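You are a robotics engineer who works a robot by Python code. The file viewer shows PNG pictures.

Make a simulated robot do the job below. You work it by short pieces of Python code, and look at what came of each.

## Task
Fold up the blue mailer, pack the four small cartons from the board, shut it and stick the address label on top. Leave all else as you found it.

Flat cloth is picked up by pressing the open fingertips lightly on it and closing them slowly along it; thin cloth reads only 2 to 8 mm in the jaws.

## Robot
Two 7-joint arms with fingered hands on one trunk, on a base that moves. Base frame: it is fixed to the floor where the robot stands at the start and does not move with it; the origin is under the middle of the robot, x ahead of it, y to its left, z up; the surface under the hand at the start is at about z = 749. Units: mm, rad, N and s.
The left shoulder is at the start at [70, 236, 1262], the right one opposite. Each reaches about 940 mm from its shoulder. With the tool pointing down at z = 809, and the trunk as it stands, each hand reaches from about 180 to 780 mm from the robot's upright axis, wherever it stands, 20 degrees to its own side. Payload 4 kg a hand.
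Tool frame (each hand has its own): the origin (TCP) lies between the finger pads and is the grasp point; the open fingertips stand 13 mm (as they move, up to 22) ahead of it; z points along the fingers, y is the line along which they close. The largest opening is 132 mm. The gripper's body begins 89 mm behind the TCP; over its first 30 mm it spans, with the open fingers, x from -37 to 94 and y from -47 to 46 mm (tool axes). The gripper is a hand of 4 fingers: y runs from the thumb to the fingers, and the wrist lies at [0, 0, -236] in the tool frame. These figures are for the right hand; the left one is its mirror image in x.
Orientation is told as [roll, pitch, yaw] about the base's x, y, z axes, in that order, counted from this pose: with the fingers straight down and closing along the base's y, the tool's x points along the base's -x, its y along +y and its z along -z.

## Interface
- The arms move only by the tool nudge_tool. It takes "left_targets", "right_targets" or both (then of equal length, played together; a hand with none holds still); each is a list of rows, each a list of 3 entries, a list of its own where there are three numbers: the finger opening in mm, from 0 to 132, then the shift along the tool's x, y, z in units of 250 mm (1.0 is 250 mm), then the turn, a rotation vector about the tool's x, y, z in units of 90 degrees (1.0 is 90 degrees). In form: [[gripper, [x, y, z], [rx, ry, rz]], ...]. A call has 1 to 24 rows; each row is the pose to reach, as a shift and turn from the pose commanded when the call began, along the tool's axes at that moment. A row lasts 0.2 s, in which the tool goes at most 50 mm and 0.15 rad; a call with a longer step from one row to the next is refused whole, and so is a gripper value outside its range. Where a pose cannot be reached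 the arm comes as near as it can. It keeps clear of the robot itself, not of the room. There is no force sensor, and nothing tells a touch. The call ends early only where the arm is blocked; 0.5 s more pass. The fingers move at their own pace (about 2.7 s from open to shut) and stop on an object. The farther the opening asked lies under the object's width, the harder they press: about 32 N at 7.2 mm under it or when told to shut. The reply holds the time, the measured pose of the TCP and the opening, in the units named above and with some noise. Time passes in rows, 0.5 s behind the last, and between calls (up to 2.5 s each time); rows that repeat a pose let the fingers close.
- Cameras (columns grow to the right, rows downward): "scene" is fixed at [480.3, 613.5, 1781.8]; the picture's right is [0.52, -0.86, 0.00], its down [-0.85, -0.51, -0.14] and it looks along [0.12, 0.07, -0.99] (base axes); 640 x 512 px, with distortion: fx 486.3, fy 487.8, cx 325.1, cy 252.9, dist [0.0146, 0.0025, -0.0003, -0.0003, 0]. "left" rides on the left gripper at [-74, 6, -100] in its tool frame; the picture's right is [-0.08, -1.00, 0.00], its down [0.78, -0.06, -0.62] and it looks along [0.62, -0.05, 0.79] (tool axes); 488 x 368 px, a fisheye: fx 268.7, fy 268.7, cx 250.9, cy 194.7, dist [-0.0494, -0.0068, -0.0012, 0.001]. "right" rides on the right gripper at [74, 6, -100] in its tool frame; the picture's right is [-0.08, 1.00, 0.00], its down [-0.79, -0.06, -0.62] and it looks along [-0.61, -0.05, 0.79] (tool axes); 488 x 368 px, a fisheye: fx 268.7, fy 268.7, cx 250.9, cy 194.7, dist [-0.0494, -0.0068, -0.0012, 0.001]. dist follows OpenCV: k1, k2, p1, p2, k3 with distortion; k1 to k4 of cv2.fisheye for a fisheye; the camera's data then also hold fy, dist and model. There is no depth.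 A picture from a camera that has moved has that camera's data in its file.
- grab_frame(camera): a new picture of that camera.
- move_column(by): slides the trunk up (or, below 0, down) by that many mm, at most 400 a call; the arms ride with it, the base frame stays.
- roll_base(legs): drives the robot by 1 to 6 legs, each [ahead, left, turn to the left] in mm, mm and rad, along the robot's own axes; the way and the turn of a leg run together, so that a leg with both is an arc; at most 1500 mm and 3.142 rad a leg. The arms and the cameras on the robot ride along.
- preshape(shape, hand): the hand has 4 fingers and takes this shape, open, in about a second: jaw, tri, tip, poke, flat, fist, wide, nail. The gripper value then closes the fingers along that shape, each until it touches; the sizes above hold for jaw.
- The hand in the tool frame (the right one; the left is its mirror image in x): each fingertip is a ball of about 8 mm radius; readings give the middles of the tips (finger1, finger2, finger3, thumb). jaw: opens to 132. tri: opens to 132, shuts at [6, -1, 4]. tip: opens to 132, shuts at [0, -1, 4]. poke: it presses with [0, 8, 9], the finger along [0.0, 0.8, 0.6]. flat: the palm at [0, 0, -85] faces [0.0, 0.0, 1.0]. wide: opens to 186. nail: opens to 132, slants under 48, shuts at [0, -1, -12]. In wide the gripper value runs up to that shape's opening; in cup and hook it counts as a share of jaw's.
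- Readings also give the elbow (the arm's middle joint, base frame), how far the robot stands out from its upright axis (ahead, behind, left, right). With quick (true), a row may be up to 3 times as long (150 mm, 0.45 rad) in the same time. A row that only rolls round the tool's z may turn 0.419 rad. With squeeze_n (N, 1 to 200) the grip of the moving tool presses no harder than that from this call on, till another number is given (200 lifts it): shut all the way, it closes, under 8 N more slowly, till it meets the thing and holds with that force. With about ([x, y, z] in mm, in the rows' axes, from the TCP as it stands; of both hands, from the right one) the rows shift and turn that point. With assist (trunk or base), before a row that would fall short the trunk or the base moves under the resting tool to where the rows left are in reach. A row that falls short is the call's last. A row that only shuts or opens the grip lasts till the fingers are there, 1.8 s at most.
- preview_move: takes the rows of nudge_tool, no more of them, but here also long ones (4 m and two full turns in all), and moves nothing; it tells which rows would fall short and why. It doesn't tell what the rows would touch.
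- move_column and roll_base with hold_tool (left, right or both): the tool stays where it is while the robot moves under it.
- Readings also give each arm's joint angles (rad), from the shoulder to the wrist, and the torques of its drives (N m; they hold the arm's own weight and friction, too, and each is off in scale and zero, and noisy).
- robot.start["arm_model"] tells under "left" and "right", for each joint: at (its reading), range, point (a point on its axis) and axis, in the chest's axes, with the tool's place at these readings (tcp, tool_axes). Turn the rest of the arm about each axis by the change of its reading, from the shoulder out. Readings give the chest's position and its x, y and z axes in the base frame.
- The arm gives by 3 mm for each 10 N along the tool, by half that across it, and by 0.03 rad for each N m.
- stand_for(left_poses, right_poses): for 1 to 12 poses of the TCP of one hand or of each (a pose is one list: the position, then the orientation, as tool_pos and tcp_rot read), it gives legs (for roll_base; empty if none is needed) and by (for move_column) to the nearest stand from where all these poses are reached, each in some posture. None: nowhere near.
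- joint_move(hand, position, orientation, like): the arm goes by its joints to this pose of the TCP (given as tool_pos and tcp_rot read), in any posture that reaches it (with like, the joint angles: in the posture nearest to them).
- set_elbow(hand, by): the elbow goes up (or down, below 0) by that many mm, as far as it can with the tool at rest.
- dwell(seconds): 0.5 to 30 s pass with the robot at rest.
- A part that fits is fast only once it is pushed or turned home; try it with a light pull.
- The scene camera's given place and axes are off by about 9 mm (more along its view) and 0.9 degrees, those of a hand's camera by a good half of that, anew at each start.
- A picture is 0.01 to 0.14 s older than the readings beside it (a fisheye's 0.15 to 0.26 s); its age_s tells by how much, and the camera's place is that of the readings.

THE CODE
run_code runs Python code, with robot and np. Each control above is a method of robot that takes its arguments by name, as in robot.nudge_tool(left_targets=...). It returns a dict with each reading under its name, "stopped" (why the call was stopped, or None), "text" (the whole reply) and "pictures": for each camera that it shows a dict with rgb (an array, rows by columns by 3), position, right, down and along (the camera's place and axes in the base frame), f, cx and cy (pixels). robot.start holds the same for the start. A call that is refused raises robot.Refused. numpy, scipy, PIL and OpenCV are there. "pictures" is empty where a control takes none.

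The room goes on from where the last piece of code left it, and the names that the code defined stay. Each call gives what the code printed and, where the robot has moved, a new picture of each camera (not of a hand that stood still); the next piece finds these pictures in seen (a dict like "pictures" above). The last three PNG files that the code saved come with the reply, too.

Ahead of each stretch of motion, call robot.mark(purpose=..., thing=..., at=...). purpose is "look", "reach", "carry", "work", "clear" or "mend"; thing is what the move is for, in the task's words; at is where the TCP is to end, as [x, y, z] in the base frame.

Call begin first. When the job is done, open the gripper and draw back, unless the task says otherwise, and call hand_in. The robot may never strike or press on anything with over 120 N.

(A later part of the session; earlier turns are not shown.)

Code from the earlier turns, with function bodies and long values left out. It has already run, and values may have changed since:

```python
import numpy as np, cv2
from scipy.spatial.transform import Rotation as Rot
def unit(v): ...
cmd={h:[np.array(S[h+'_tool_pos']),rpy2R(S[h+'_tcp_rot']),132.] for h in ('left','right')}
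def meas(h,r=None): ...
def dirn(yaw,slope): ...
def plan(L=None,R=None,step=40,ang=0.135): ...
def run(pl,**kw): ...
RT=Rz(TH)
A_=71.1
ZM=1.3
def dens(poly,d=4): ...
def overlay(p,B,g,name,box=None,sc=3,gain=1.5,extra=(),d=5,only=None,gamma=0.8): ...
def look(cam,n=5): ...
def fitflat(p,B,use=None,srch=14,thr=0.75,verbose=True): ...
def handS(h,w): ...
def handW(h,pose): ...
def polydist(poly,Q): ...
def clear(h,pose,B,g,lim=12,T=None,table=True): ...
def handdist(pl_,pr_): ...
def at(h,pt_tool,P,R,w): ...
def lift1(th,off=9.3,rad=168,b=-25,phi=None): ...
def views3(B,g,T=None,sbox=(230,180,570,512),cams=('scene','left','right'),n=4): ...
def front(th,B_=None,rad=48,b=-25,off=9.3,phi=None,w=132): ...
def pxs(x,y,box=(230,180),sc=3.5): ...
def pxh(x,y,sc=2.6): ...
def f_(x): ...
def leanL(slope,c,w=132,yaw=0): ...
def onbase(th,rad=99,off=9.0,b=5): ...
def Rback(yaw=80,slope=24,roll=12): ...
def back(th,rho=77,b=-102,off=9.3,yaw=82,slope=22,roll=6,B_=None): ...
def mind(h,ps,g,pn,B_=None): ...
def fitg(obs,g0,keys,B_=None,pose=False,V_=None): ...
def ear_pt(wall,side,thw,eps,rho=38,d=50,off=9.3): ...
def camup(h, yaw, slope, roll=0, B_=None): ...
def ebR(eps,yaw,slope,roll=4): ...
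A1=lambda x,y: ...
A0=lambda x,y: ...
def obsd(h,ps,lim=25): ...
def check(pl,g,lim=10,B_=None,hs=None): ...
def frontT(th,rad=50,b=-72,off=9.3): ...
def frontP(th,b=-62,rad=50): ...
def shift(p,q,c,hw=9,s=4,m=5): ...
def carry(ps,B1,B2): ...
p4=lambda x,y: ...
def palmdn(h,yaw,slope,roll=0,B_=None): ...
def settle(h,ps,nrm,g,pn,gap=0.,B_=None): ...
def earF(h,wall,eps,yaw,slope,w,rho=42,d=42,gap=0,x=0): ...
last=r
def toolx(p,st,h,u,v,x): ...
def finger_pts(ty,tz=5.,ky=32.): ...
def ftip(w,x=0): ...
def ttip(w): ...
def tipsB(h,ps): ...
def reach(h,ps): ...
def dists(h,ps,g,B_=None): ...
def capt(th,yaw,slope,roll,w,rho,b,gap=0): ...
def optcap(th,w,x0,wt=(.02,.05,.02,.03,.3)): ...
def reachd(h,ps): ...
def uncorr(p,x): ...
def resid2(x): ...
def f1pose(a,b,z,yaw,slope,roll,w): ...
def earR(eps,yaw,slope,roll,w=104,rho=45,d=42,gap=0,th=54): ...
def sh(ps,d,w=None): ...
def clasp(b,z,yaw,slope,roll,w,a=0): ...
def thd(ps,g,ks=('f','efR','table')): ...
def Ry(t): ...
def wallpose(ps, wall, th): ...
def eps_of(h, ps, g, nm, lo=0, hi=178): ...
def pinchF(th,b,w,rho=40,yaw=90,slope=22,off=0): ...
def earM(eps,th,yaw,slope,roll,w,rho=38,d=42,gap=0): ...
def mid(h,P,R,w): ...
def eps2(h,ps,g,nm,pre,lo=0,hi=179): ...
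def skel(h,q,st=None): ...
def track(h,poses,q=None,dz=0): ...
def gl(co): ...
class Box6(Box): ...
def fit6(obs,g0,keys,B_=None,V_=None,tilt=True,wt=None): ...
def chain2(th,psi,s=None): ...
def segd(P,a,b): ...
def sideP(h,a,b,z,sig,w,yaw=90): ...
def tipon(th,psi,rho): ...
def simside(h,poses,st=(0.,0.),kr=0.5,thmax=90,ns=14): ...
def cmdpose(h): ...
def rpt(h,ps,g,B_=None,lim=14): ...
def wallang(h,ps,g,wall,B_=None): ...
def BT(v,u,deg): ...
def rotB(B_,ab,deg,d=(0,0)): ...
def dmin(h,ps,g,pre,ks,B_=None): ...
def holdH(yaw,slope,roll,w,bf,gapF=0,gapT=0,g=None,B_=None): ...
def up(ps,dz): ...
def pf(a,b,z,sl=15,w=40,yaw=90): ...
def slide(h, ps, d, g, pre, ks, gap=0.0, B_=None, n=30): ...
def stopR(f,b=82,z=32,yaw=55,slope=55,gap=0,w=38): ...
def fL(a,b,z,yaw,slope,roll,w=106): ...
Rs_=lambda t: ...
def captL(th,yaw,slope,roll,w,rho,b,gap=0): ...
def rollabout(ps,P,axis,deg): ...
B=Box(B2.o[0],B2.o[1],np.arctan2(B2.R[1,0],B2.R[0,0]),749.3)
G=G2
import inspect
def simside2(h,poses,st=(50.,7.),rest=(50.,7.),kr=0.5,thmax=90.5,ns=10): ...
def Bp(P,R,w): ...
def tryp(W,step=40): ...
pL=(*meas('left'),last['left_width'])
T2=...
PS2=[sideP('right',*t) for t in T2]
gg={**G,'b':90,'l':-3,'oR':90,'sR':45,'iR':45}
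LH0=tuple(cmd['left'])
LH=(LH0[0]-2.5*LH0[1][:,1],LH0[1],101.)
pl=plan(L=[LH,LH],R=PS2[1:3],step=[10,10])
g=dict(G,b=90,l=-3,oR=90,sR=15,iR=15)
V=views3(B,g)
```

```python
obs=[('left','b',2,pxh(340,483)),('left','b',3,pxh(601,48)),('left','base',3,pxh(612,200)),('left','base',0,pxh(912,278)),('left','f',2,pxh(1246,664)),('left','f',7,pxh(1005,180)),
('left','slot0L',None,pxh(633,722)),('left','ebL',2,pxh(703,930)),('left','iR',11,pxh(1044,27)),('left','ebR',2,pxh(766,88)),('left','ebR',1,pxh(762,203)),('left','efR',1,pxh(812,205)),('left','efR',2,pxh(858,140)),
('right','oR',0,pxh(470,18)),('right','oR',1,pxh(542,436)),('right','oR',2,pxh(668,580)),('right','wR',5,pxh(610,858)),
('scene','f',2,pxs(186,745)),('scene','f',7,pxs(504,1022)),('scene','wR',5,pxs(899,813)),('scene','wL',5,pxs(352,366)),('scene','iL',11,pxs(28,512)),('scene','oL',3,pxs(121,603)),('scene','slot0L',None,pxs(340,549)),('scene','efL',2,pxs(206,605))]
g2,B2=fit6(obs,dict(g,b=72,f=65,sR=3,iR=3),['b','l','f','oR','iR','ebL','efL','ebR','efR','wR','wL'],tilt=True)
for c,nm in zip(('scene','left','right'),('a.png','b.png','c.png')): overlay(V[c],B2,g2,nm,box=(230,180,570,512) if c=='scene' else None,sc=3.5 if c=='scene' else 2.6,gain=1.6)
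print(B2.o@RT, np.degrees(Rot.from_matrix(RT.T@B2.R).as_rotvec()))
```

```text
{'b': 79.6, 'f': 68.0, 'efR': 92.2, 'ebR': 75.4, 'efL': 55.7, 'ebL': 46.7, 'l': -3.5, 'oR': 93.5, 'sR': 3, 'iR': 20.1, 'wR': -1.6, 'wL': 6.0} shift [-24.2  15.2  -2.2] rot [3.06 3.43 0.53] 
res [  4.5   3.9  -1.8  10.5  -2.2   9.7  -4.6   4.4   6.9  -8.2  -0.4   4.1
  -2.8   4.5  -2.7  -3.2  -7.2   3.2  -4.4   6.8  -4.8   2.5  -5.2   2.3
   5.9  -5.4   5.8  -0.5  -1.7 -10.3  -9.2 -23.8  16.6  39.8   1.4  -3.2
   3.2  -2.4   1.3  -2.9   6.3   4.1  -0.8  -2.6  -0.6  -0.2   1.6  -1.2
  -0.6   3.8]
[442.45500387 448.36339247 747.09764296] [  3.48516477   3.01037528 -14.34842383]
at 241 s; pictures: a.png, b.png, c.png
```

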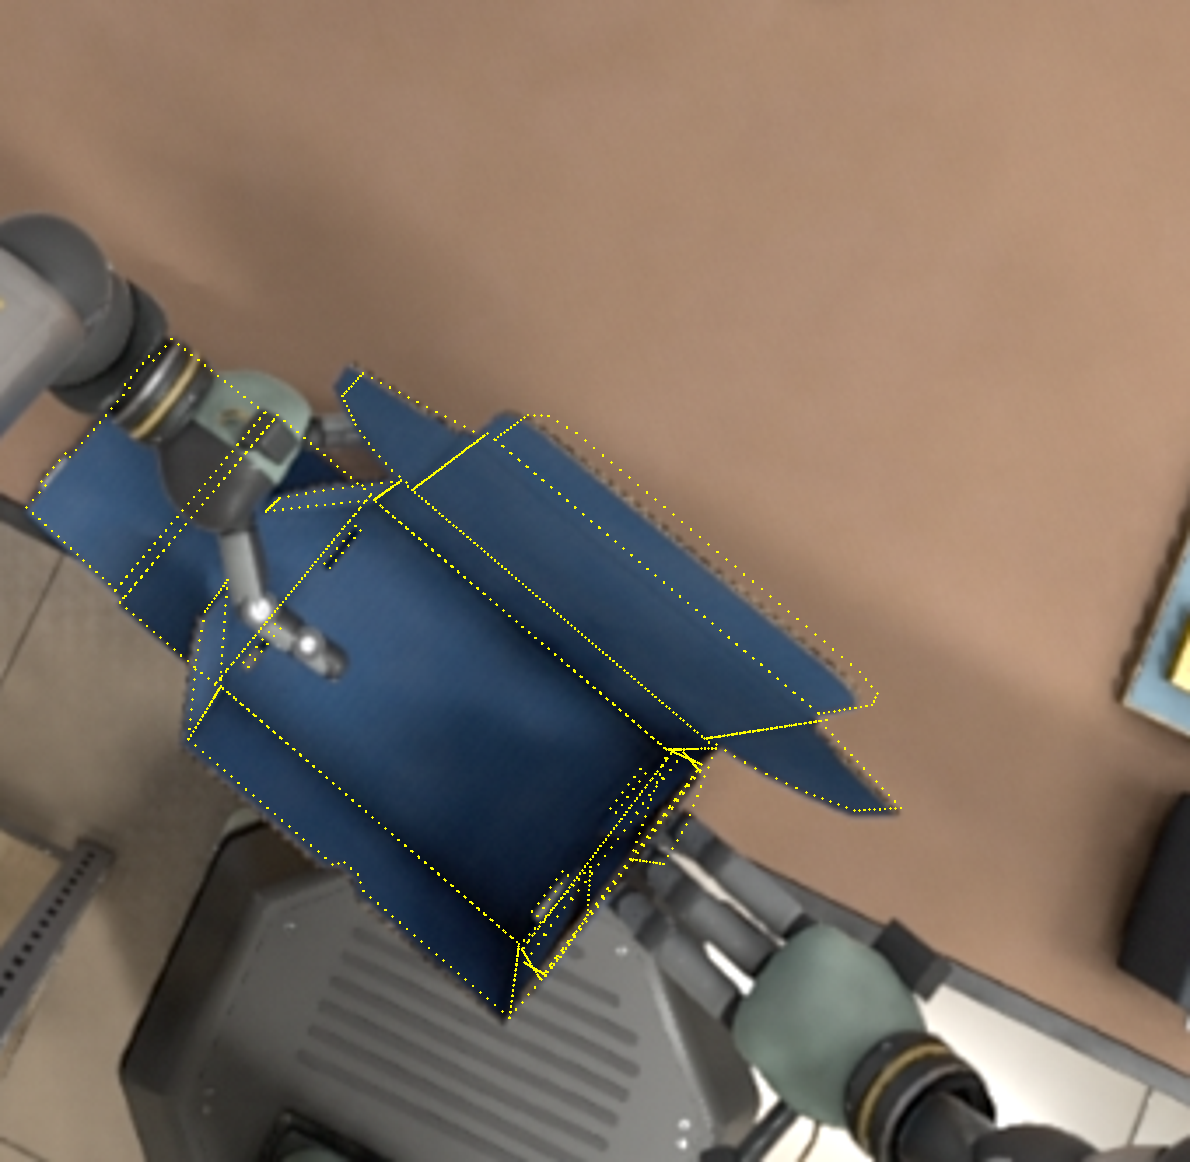

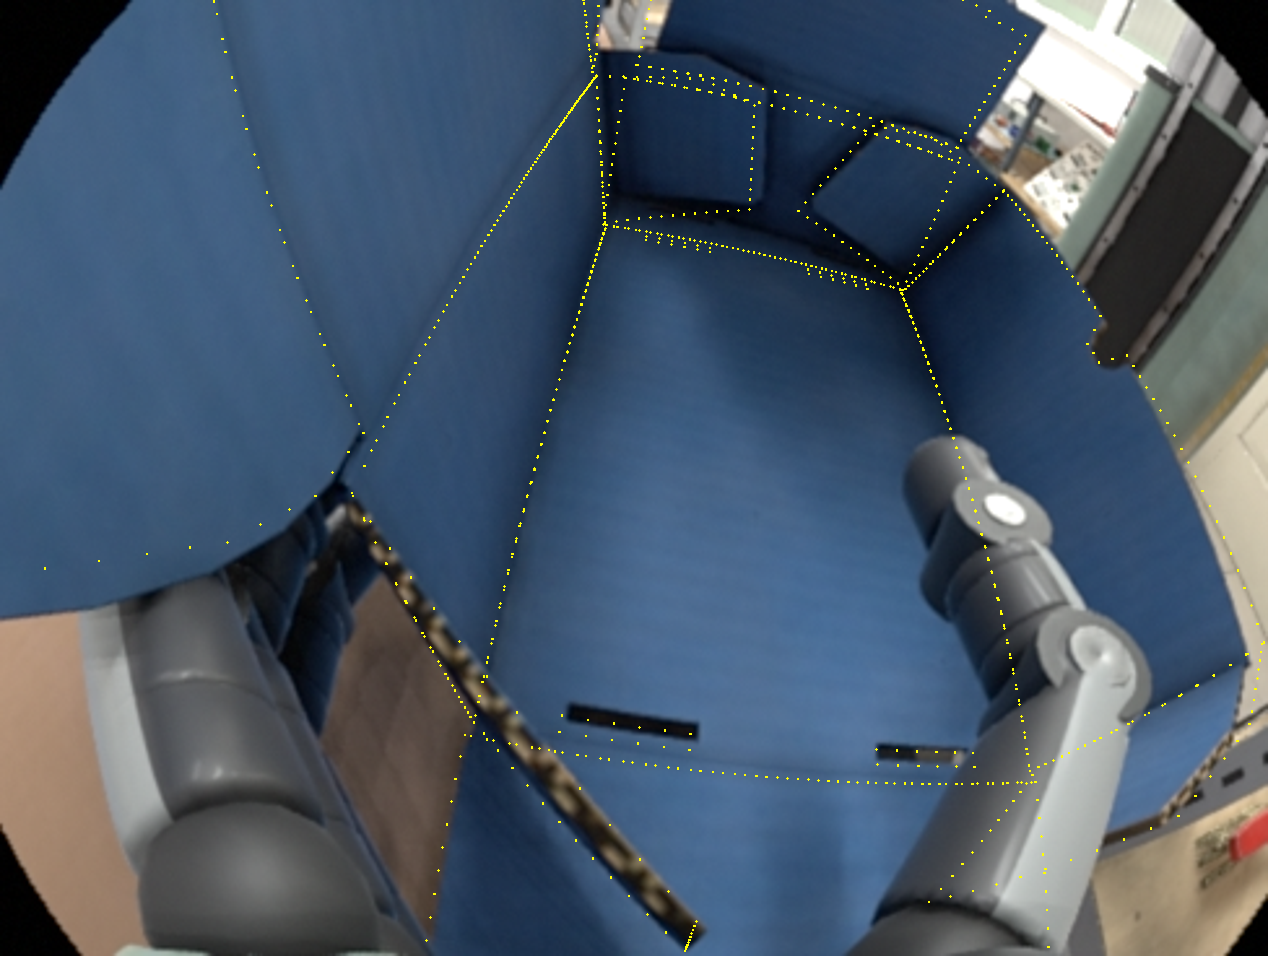

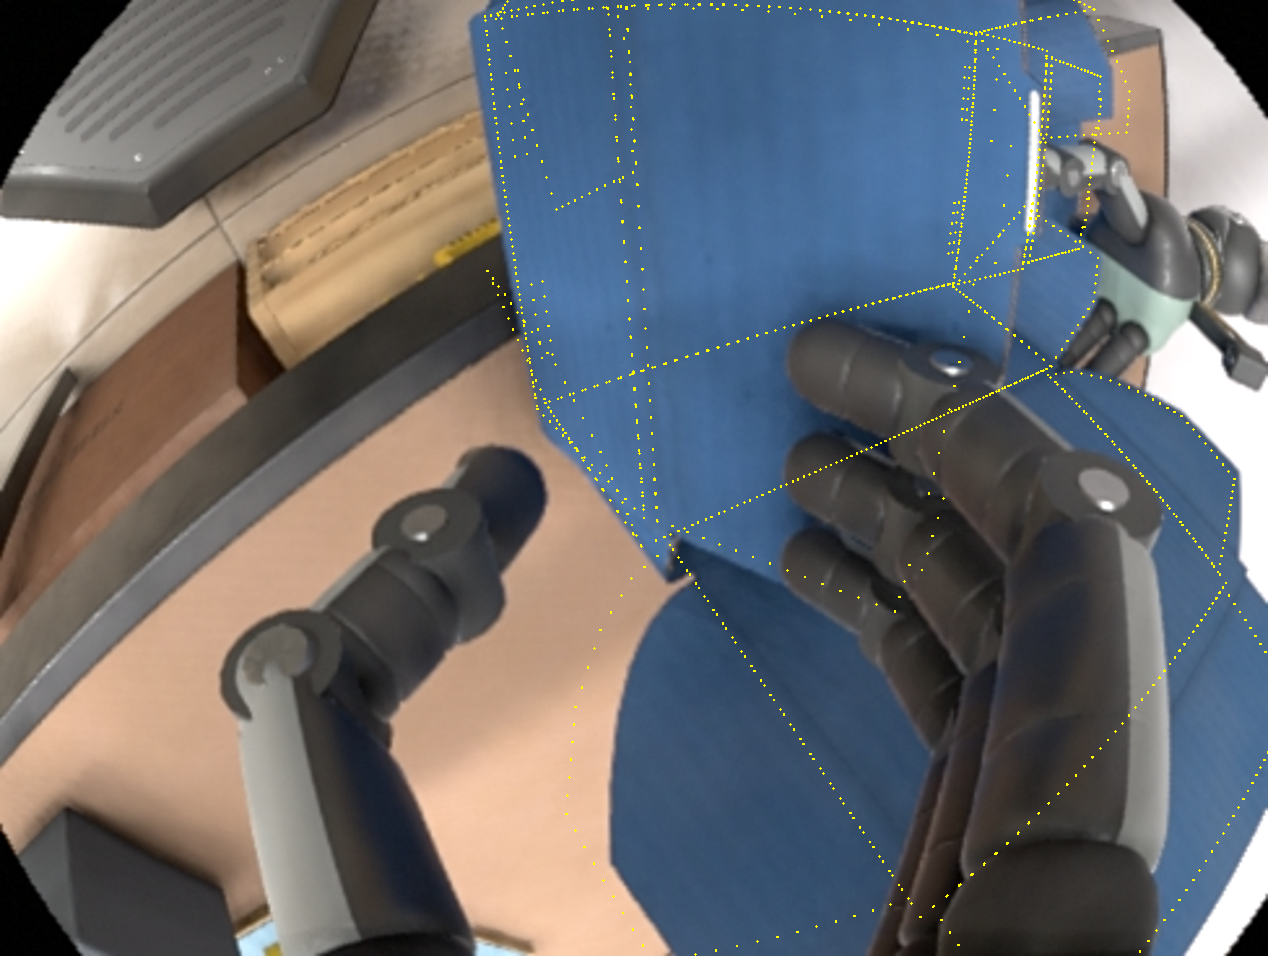

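```python
obs2=[o if not (o[0]=='right' and o[1]=='wR') else ('right','wR',4,o[3]) for o in obs]
g2,B2=fit6(obs2,dict(g,b=72,f=65,sR=6,iR=6),['b','l','f','oR','iR','ebL','efL','ebR','efR','wR','wL'],tilt=True)
for c,nm in zip(('scene','left','right'),('a.png','b.png','c.png')): overlay(V[c],B2,g2,nm,box=(230,180,570,512) if c=='scene' else None,sc=3.5 if c=='scene' else 2.6,gain=1.6)
print(B2.o@RT, np.degrees(Rot.from_matrix(RT.T@B2.R).as_rotvec()))
```

```text
{'b': 74.8, 'f': 72.6, 'efR': 99.2, 'ebR': 99.4, 'efL': 56.2, 'ebL': 46.7, 'l': -0.8, 'oR': 87.5, 'sR': 6, 'iR': 18.3, 'wR': 1.0, 'wL': 3.1} shift [-23.7  12.6   2.5] rot [ 0.28 -0.79  0.93] 
res [  0.4  -0.   -1.4  -2.1  -0.8  -2.5  -4.3  -0.4   0.9  -2.8   0.3   0.1
  -0.9   0.   -0.1  -0.2  -0.8   0.4   0.5   0.4  -0.   -0.2  -3.9   1.7
   8.2  -6.4   4.4   0.7   3.2  -1.5  -5.7 -13.3   3.3   0.6   1.5  -4.3
   4.8  -2.3  -0.    0.   -0.8  -0.6   2.    0.3   1.7   1.8   2.9   0.6
  -0.4   2.9]
[442.32742226 445.71978392 751.83717394] [  0.17355231  -0.8228875  -13.95919422]
at 241 s; pictures: a.png, b.png, c.png
```

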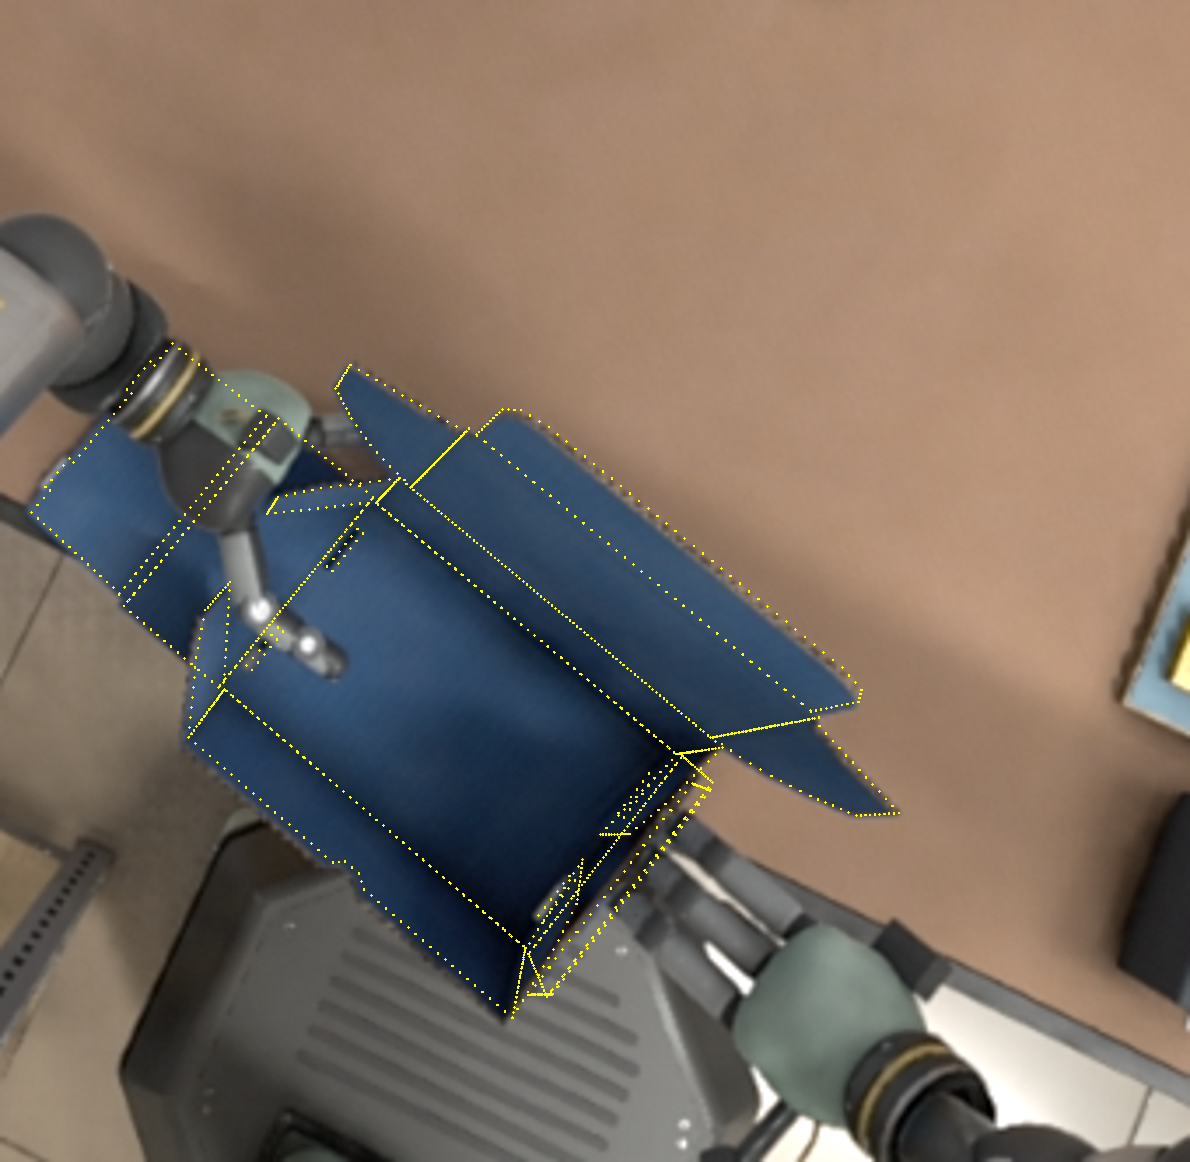

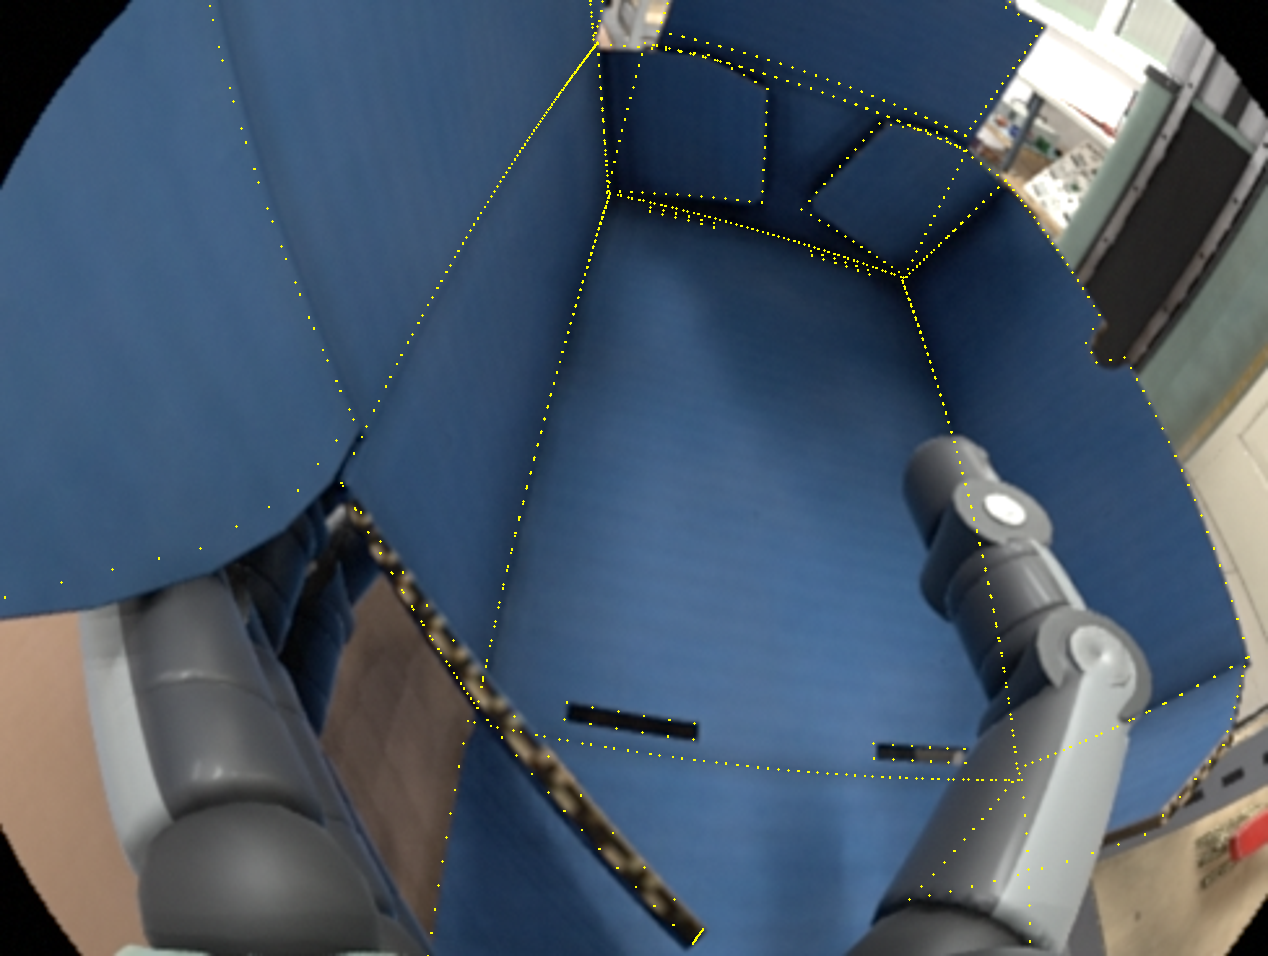

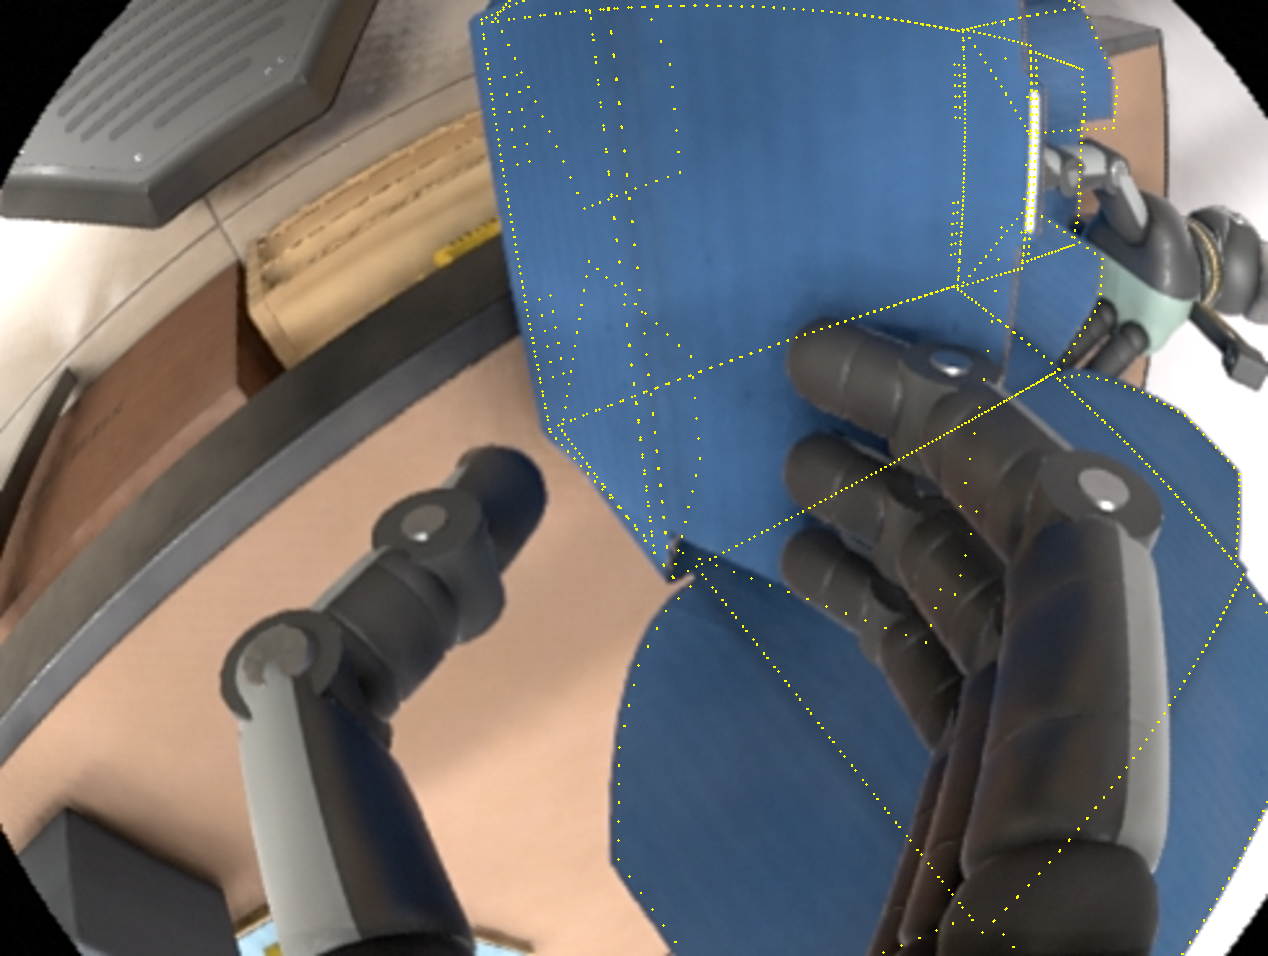

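```python
B=BT(442.3,446.5,-14.2)
G={'b':75,'f':72,'efR':99,'ebR':99,'efL':56,'ebL':46.7,'l':-1,'oR':94,'sR':6,'iR':8,'wL':3}
print(tipsB('left',cmd['left']),tipsB('right',cmd['right']))
print('L',rpt('left',cmd['left'],G,lim=25)); print('R',rpt('right',cmd['right'],G,lim=25))
L0=tuple(cmd['left'])
WL=[sh(L0,(6,8,-2),108),sh(L0,(4,45,0),108),sh(L0,(-5,95,0),100)]
for ps in plan(L=WL,step=15)['left']: print(B.inv(ps[0]).round(),round(ps[2]),rpt('left',ps,G,lim=16),reach('left',ps)[:2])
WR=[sideP('right',22,140,131,44,44,92),sideP('right',15,180,130,34,44,96),sideP('right',5,215,128,28,44,100)]
print(simside2('right',[tuple(cmd['right'])]+WR,st=(94,14),rest=(58,8),kr=3,thmax=120))
print(tryp(WR,step=20))
```

```text
{'f1tip': [106.0, 79.0, 70.0], 'f2tip': [103.0, 85.0, 48.0], 'f3tip': [100.0, 90.0, 26.0], 'thtip': [-15.0, 78.0, 65.0]} {'f1tip': [-0.0, -111.0, 130.0], 'f2tip': [23.0, -112.0, 130.0], 'f3tip': [46.0, -112.0, 130.0], 'thtip': [22.0, -165.0, 98.0]}
L f1/wL:-7 f1/l:4 f1/b:6 f2/ebL:6 f3tip/table:18 th/efL:20
R f1tip/iR:5
[51. 93. 56.] 108 f1/wL:2 f1/b:13 f1/ebL:13 f1/l:14 f3tip/table:16 (649, 0.0)
[ 50. 106.  56.] 108 f1/wL:9 f1/b:14 f1/ebL:15 f1/l:15 (657, 0.0001)
[ 50. 118.  57.] 108 f1/wL:12 th/efL:14 f1/b:15 f1/ebL:15 f1tip/l:16 (664, 0.0003)
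[ 49. 130.  58.] 108 th/efL:11 f1/wL:15 (672, 0.0)
[ 47. 143.  58.] 106 th/efL:8 f1tip/wL:16 (680, 0.0)
[ 45. 155.  58.] 104 th/efL:7 (687, 0.0001)
[ 42. 168.  58.] 102 thtip/efL:7 (695, 0.0001)
[ 40. 180.  58.] 100 thtip/efL:15 (703, 0.0003)
[(92.25, 12.5, 'f1tip', -0.0, 47, 'thtip', 45.0), (80.25, 11.5, 'f3tip', 0.2, 49, 'thtip', 45.1), (65.0, 9.0, 'f3tip', 0.2, 60, 'thtip', 57.2), (58.0, 8.0, 'f3tip', 13.1, 73, 'f3tip', 73.8)]
(6, 'every row is in reach')
at 241 s; pictures: scene
```

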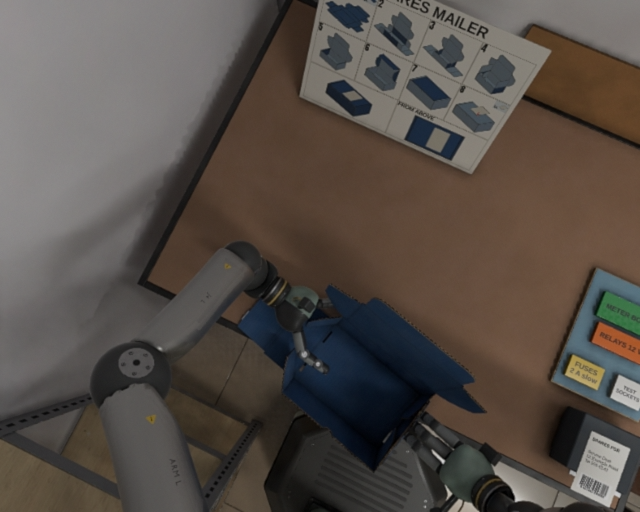

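```python
def wallgrip(h,f,b,hh,zdir,w,B_=None,back=0):
    # pinch of the front wall (angle f) at b, hh up the wall; thumb outside, fingers inside
    B_=B_ or B; t=np.radians(f); n=np.array([np.sin(t),0,np.cos(t)]); upw=np.array([-np.cos(t),0,np.sin(t)])
    z=unit(np.array(zdir,float)); x=unit(np.cross(n,z)); y=np.cross(z,x); R=B_.R@np.stack([x,y,z],1)
    P=np.array([-A_,b,ZM])+hh*upw-back*z
    return at(h,[0,-1,4.5],B_.p(*P),R,w)
Gr={**G,'oR':58,'sR':4,'iR':4,'efR':85,'ebR':85}
RP=wallgrip('right',72,-35,46,dirn(90,62),48)
RPre=wallgrip('right',72,-35,46,dirn(90,62),48,back=75)
WR=[sideP('right',22,140,131,44,44,92),sideP('right',15,180,131,34,44,98),sideP('right',5,222,135,26,44,106),
    Bp((0,-245,180),camup('right',114,26,40),44),Bp((-30,-175,185),camup('right',112,36,10),46),RPre]
for Rr in (palmdn('right',100,30),camup('right',100,30,90),camup('right',100,30,-90)): print((B.R.T@Rr)[:,1].round(2))
pl=plan(R=WR,step=[20,25,30,40,45,45],ang=0.14); print(len(pl['right']))
for i,ps in enumerate(pl['right']): print(i,B.inv(ps[0]).round(),rpt('right',ps,Gr,lim=22)[:80],'|',rpt('right',ps,{**Gr,'oR':66},lim=22)[:50],obsd('right',ps),reach('right',ps)[0])
print(tryp(WR+[RP]))
```

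```text
[-0.09  0.49  0.87]
[-0.09  0.49  0.87]
[ 0.09 -0.49 -0.87]
22
0 [  23. -152.  116.] thtip/iR:-6 thtip/sR:17 | thtip/iR:9 thtip/sR:20  270
1 [  23. -164.  113.] thtip/iR:5 thtip/sR:19 | f2/iR:14  276
2 [  20. -183.  111.] f1/iR:14 | f1/iR:-6  290
3 [  18. -201.  109.] f1/iR:-6 | f3tip/iR:0  311
4 [  14. -220.  110.] f3tip/iR:-2 | f3tip/iR:18  335
5 [  10. -239.  110.] f3tip/iR:15 |   362
6 [   8. -240.  122.] f3tip/iR:16 |   354
7 [   7. -241.  133.] f3tip/iR:19 |   348
8 [   5. -242.  145.]  |   343
9 [   3. -243.  157.]  |   340
10 [   2. -244.  168.]  |   337
11 [   0. -245.  180.]  |   335
12 [  -6. -231.  181.]  |   318
13 [ -12. -217.  182.]  |   304
14 [ -18. -203.  183.]  |   291
15 [ -24. -189.  184.]  | f3tip/iR:17  280
16 [ -30. -175.  185.]  | f3tip/iR:14  272
17 [ -41. -154.  171.]  | f3/iR:12  253
18 [ -52. -134.  157.]  | f3/iR:16  245
19 [ -63. -113.  143.]  |   249
20 [-73. -93. 129.]  |   267
21 [-84. -72. 115.]  |   296
(25, 'right hand would fall short: row 21, 22, 23 (row 21: joint 5, 7 at its end (1 is at the shoulder); short by 17.0 mm and 0.087 rad; another posture of the arm reaches the last pose; with assist the robot looks for a place from whic')
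at 241 s; pictures: scene
```

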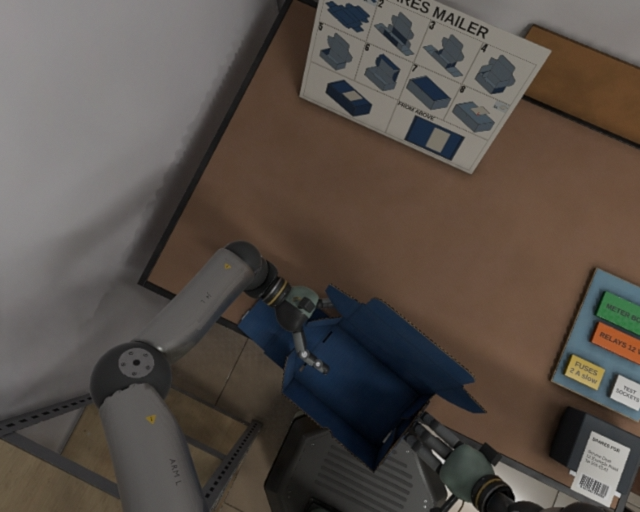

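```python
np.set_printoptions(linewidth=200,suppress=True)
def showq(h,W,step=40,dz=0,q=None,every=2):
    pl=plan(**{h[0].upper():W},step=step)[h]
    for i,(q,e,S) in enumerate(track(h,pl,q=q,dz=dz)):
        if i%every==0 or i==len(pl)-1: print(i,B.inv(pl[i][0]).round(),q.round(2),round(float(e),3),'elbow',S[3].round() if len(S)>3 else '')
for sl,yw in ((50,95),(45,92),(55,100)):
    RP=wallgrip('right',72,-30,46,dirn(yw,sl),48); RPre=sh(RP,(-10,-22,75))
    W2=WR[:4]+[Bp((-20,-175,185),camup('right',112,26,15),46),Bp((-65,-90,160),camup('right',106,32,0),48),RPre,RP]
    print(sl,yw,tryp(W2),rpt('right',RP,Gr,lim=25))
showq('right',W2)
```

```text
50 95 (25, 'every row is in reach') palm/efR:18 th/f:22 f3tip/base:22
45 92 (25, 'every row is in reach') f3/efR:11 palm/f:16 wrist/iR:18 f3tip/base:23
55 100 (26, 'right hand would fall short: row 22 (row 22: joint 5, 7 at its end (1 is at the shoulder); short by 3.0 mm and 0.035 rad; another posture of the arm reaches the last pose; with assist the robot looks for a place from which the row') th/f:20 f3tip/base:22 palm/efR:24
0 [  23. -152.  116.] [ 0.76  0.72 -1.33  2.32 -0.9  -0.64  1.3 ] 0.0 elbow [ 376. -186. 1066.]
2 [  20. -183.  111.] [ 0.56  0.97 -1.3   2.32 -0.52 -0.36  0.84] 0.0 elbow [ 302. -250. 1081.]
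4 [  14. -220.  110.] [ 0.49  1.12 -1.29  2.24 -0.42  0.01  0.63] 0.0 elbow [ 270. -279. 1109.]
6 [   8. -240.  120.] [ 0.5   1.17 -1.28  2.22 -0.46  0.18  0.7 ] 0.0 elbow [ 264. -288. 1124.]
8 [   6. -242.  140.] [ 0.53  1.19 -1.25  2.26 -0.52  0.2   0.99] 0.0 elbow [ 266. -291. 1132.]
10 [   3. -243.  160.] [ 0.56  1.2  -1.22  2.29 -0.57  0.22  1.27] 0.0 elbow [ 269. -293. 1140.]
12 [   0. -245.  180.] [ 0.59  1.21 -1.18  2.32 -0.61  0.27  1.55] 0.0 elbow [ 271. -295. 1146.]
14 [ -10. -210.  182.] [ 0.59  1.11 -1.19  2.34 -0.62  0.15  1.82] 0.0 elbow [ 288. -278. 1120.]
16 [ -20. -175.  185.] [ 0.59  1.   -1.19  2.34 -0.63  0.03  2.08] 0.0 elbow [ 306. -256. 1094.]
18 [ -50. -118.  168.] [ 0.57  0.79 -1.25  2.35 -0.64 -0.29  2.31] 0.0 elbow [ 328. -205. 1044.]
20 [-72. -81. 151.] [ 0.61  0.57 -1.32  2.32 -0.76 -0.58  2.56] 0.0 elbow [ 360. -143. 1017.]
22 [-87. -63. 133.] [ 0.75  0.33 -1.4   2.26 -1.07 -0.78  2.95] 0.0 elbow [ 410.  -63. 1020.]
24 [-89. -43.  86.] [ 0.44  0.17 -1.18  2.07 -1.31 -0.97  2.78] 0.0 elbow [332. -12. 954.]
25 [-84. -32.  49.] [ 0.37  0.2  -1.19  1.97 -1.07 -0.96  2.5 ] 0.0 elbow [312. -22. 946.]
at 241 s; pictures: scene
```

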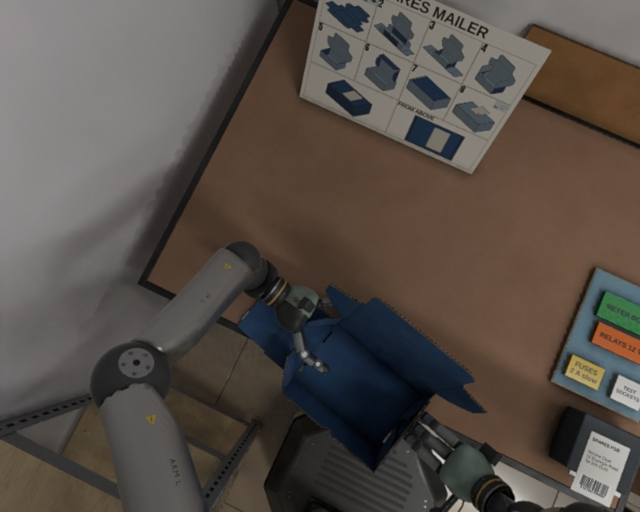

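```python
RP=wallgrip('right',72,-30,46,dirn(95,50),48); RPre=sh(RP,(-10,-22,75))
W2=WR[:4]+[Bp((-20,-178,190),camup('right',112,26,15),46),Bp((-65,-90,165),camup('right',106,32,0),48),RPre]
B3=BT(510,385,15)
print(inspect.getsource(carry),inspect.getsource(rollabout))
pl=plan(R=W2,step=[20,25,30,40,45,45,40],ang=0.145); print(len(pl['right']))
bad=[(i,rpt('right',ps,{**Gr,'oR':o},lim=10)) for i,ps in enumerate(pl['right']) for o in (55,66) if i>5 and rpt('right',ps,{**Gr,'oR':o},lim=10)]
print(bad); assert not bad and len(pl['right'])<=24
t=tryp(W2); print(t); assert t[1].startswith('every')
robot.mark(purpose='mend',thing='front wall of the mailer',at=RPre[0].round().tolist())
run(pl)
V=views3(B,Gr)
```

```text
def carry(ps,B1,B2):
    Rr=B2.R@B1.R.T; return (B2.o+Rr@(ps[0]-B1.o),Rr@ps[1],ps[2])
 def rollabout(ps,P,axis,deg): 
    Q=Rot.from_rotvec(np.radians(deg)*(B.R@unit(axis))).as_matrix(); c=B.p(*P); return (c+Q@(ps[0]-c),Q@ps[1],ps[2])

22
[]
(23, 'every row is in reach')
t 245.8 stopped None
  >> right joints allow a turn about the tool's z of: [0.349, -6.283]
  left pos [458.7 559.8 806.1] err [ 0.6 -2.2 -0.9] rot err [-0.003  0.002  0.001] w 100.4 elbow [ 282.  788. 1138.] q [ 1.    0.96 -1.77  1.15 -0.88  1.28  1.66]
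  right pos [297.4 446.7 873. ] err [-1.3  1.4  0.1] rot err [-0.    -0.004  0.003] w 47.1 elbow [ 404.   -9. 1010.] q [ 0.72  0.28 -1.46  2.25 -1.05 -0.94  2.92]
at 246 s; pictures: scene, right, a.png, b.png, c.png
```

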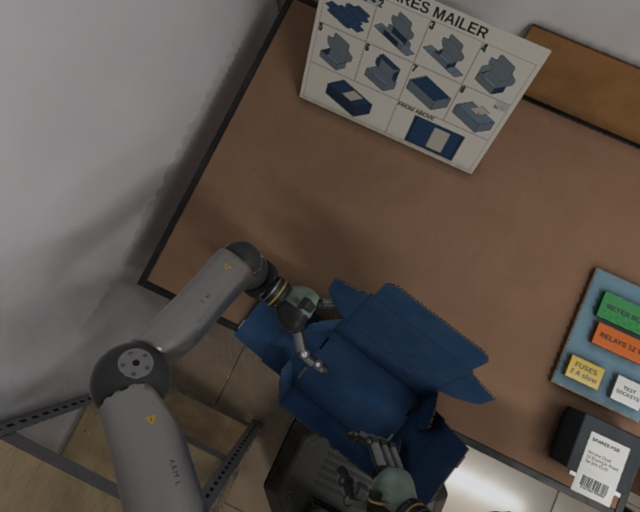

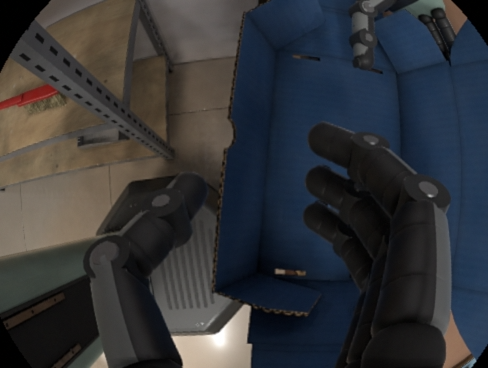

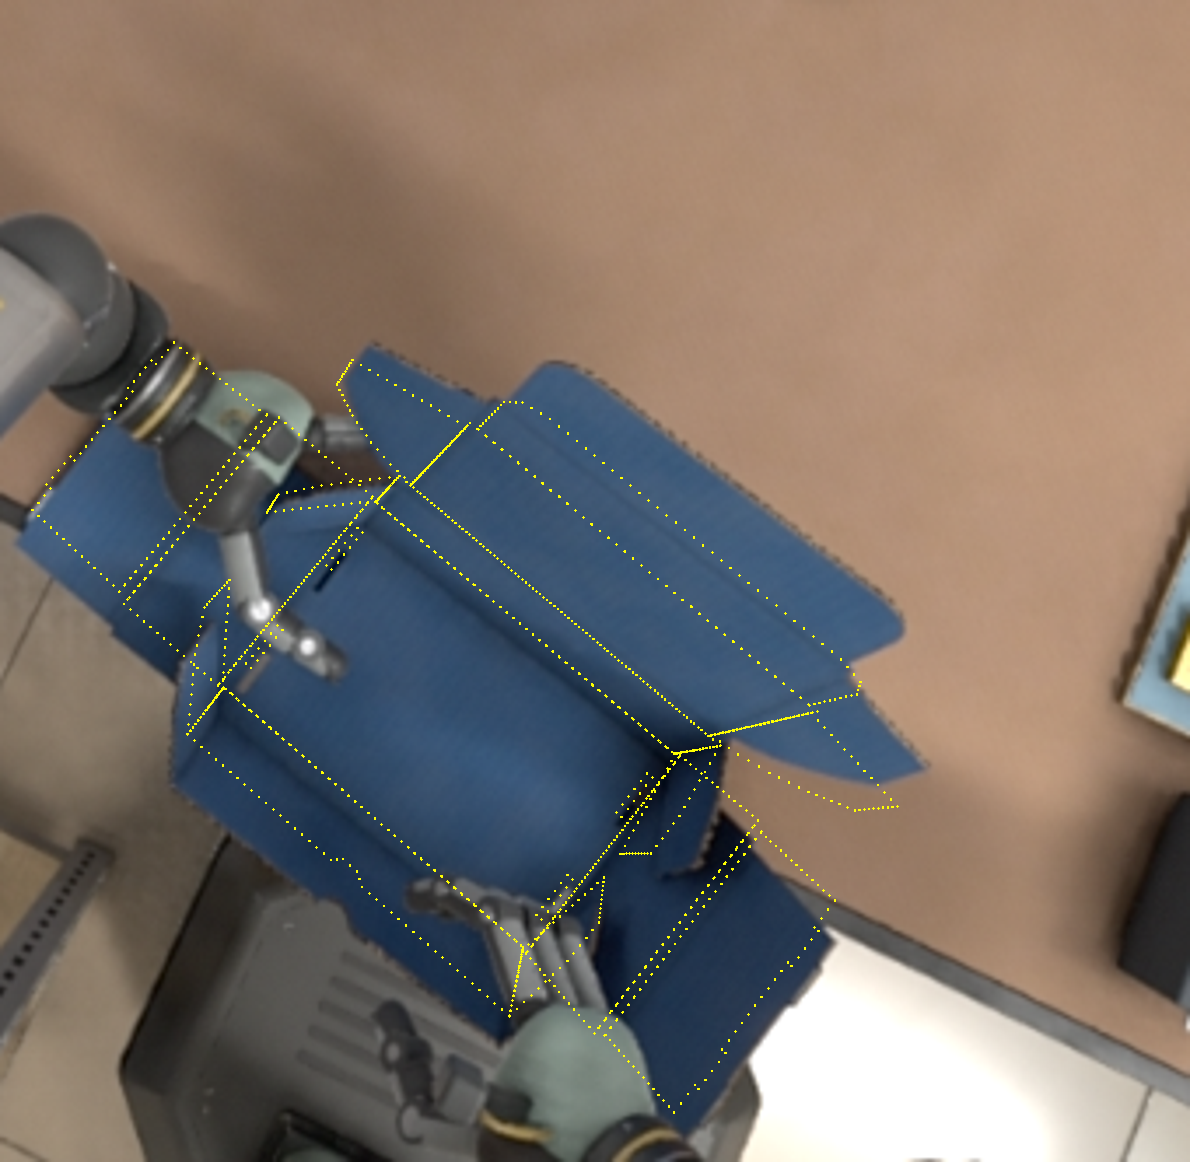

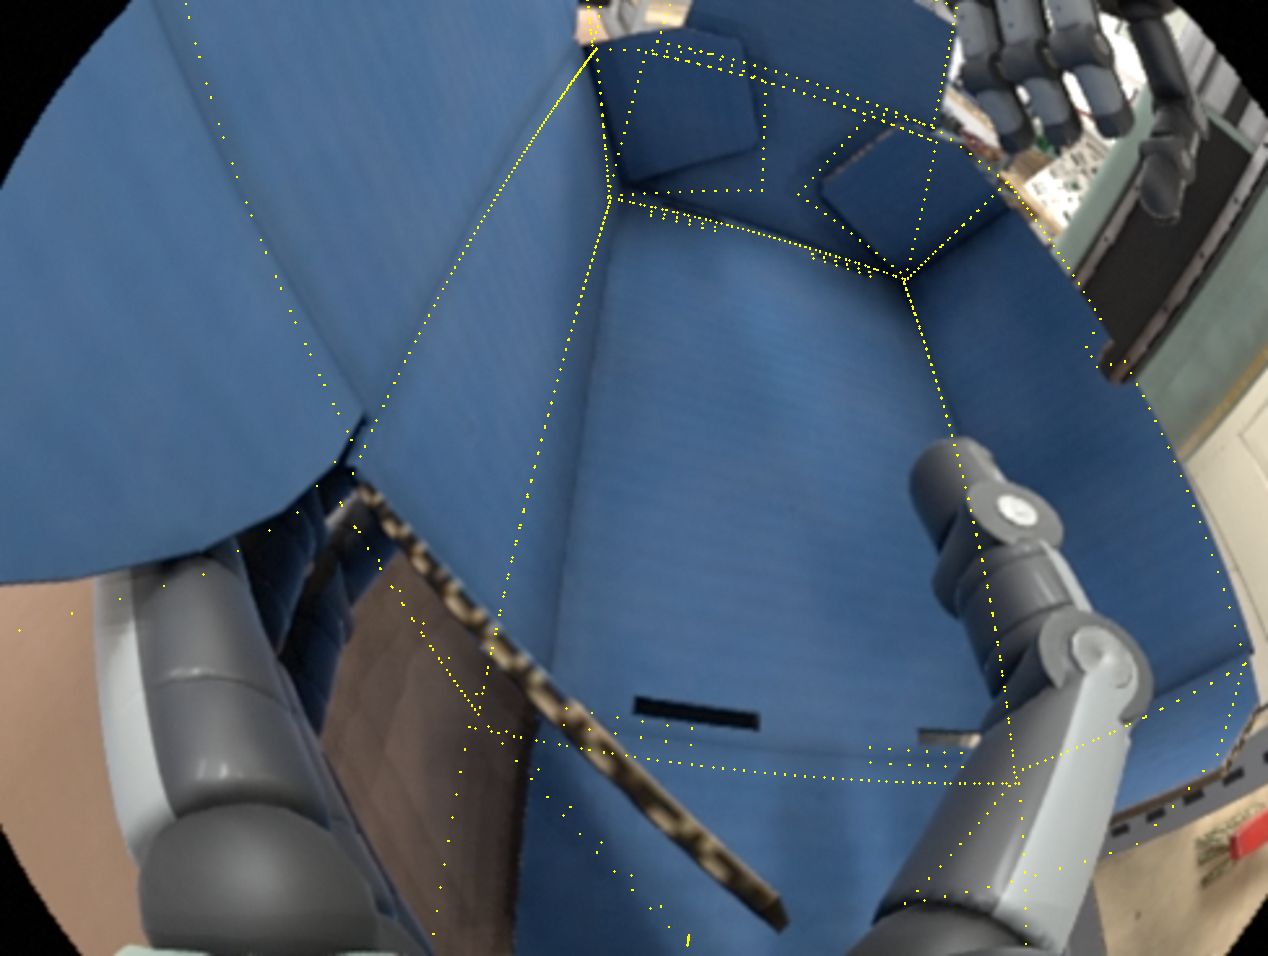

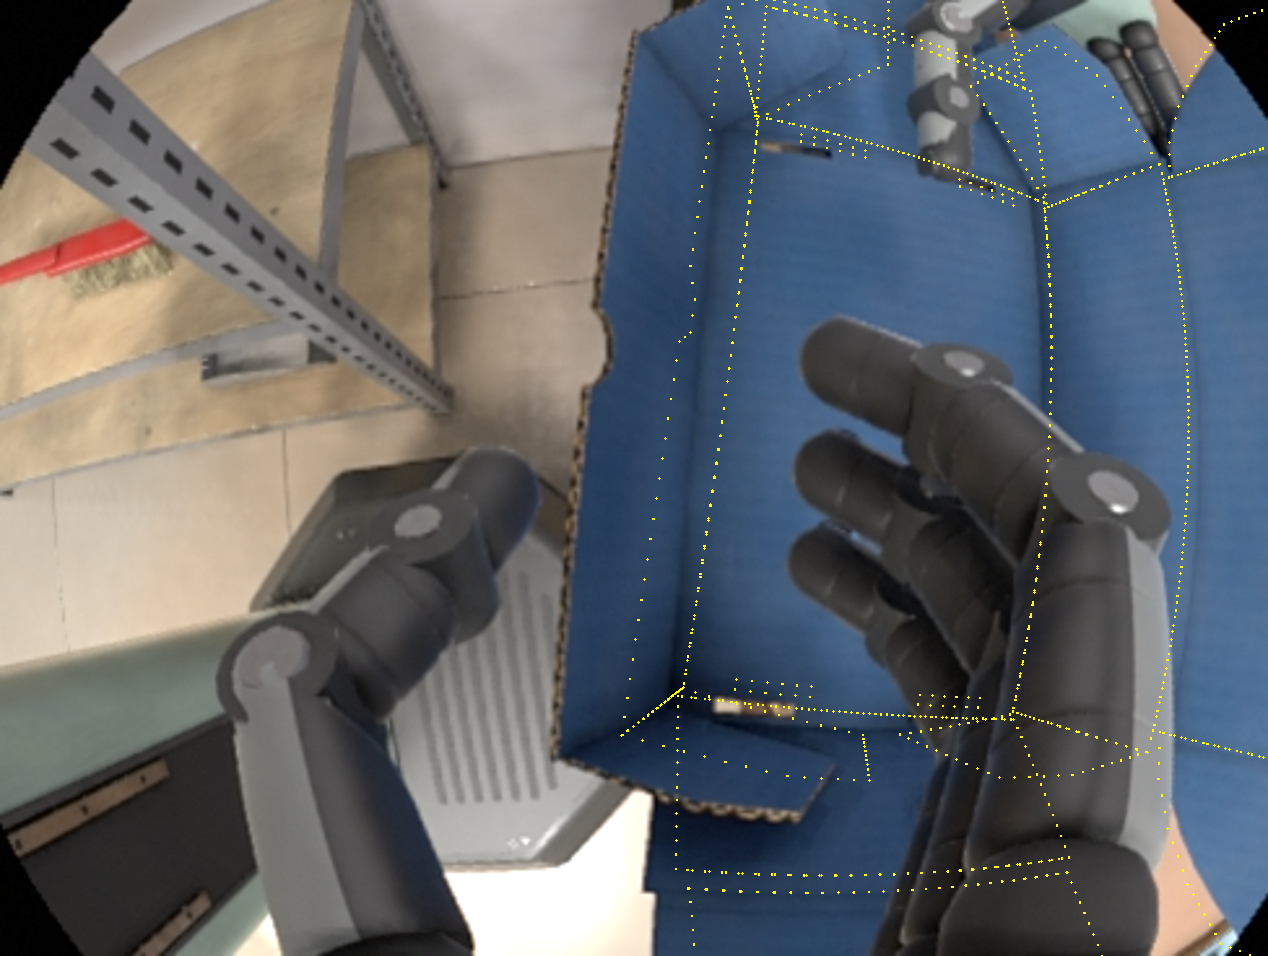

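```python
obs=[('left','b',2,pxh(345,465)),('left','b',3,pxh(583,46)),('left','base',3,pxh(625,200)),('left','base',0,pxh(915,281)),('left','f',2,pxh(1253,655)),('left','f',7,pxh(1016,205)),
('left','slot0L',None,pxh(697,713)),('left','ebL',2,pxh(783,908)),('left','ebR',2,pxh(738,37)),('left','ebR',1,pxh(758,145)),('left','efR',1,pxh(820,187)),
('right','f',2,pxh(636,34)),('right','f',7,pxh(556,756)),('right','f',3,pxh(596,305)),('right','f',6,pxh(586,386)),('right','slot1R',None,pxh(754,709)),('right','slot1L',None,pxh(796,150)),('right','efR',2,pxh(835,762)),('right','efR',3,pxh(797,819)),('right','oR',3,pxh(644,891)),
('scene','f',2,pxs(172,782)),('scene','wR',5,pxs(928,767)),('scene','wL',5,pxs(372,344)),('scene','iL',11,pxs(18,543)),('scene','oL',3,pxs(110,633)),('scene','slot0L',None,pxs(329,571)),('scene','iR',2,pxs(833,941))]
g2,B2=fit6(obs,dict(Gr,b=62,f=65),['b','l','f','oR','ebL','ebR','efR'],tilt=False)
for c,nm in zip(('scene','left','right'),('a.png','b.png','c.png')): overlay(V[c],B2,g2,nm,box=(230,180,570,512) if c=='scene' else None,sc=3.5 if c=='scene' else 2.6,gain=1.6)
print(B2.o@RT, np.degrees(Rot.from_matrix(RT.T@B2.R).as_rotvec()))
print(last['left_fingertips'])
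```

```text
{'b': 65.3, 'f': 66.9, 'efR': 92.5, 'ebR': 63.0, 'efL': 56, 'ebL': 47.7, 'l': -1.9, 'oR': 54.7, 'sR': 4, 'iR': 4, 'wL': 3} shift [-11.6  -7.    0. ] rot [ 0.01 -0.01  2.09] 
res [ 12.8  16.4   0.9   3.    1.2  -1.   -1.4  -3.2   3.8  -7.3   1.9  -6.7   0.4   0.7  -9.1  -8.8  -0.7   4.9  -1.4   1.5   1.4   2.    8.6  -4.8   3.8   2.3   8.2  -4.    8.2  -5.2  -1.3  -0.4   0.6
   1.1  -3.2   7.3 -25.2 -12.9   2.2   3.1   2.7  -2.1  -2.7  -1.9  -0.6   0.3   1.5   2.9   3.4   3.4   3.5   2.5   7.5 -11. ]
[429.34282241 442.56750344 749.30345669] [  0.00455453  -0.01160518 -12.11061778]
[[-22.3, 57.2, 6.4], [0.3, 57.9, 5.0], [23.5, 58.9, 5.4], [-0.7, -60.3, 4.2]]
at 246 s; pictures: a.png, b.png, c.png
```

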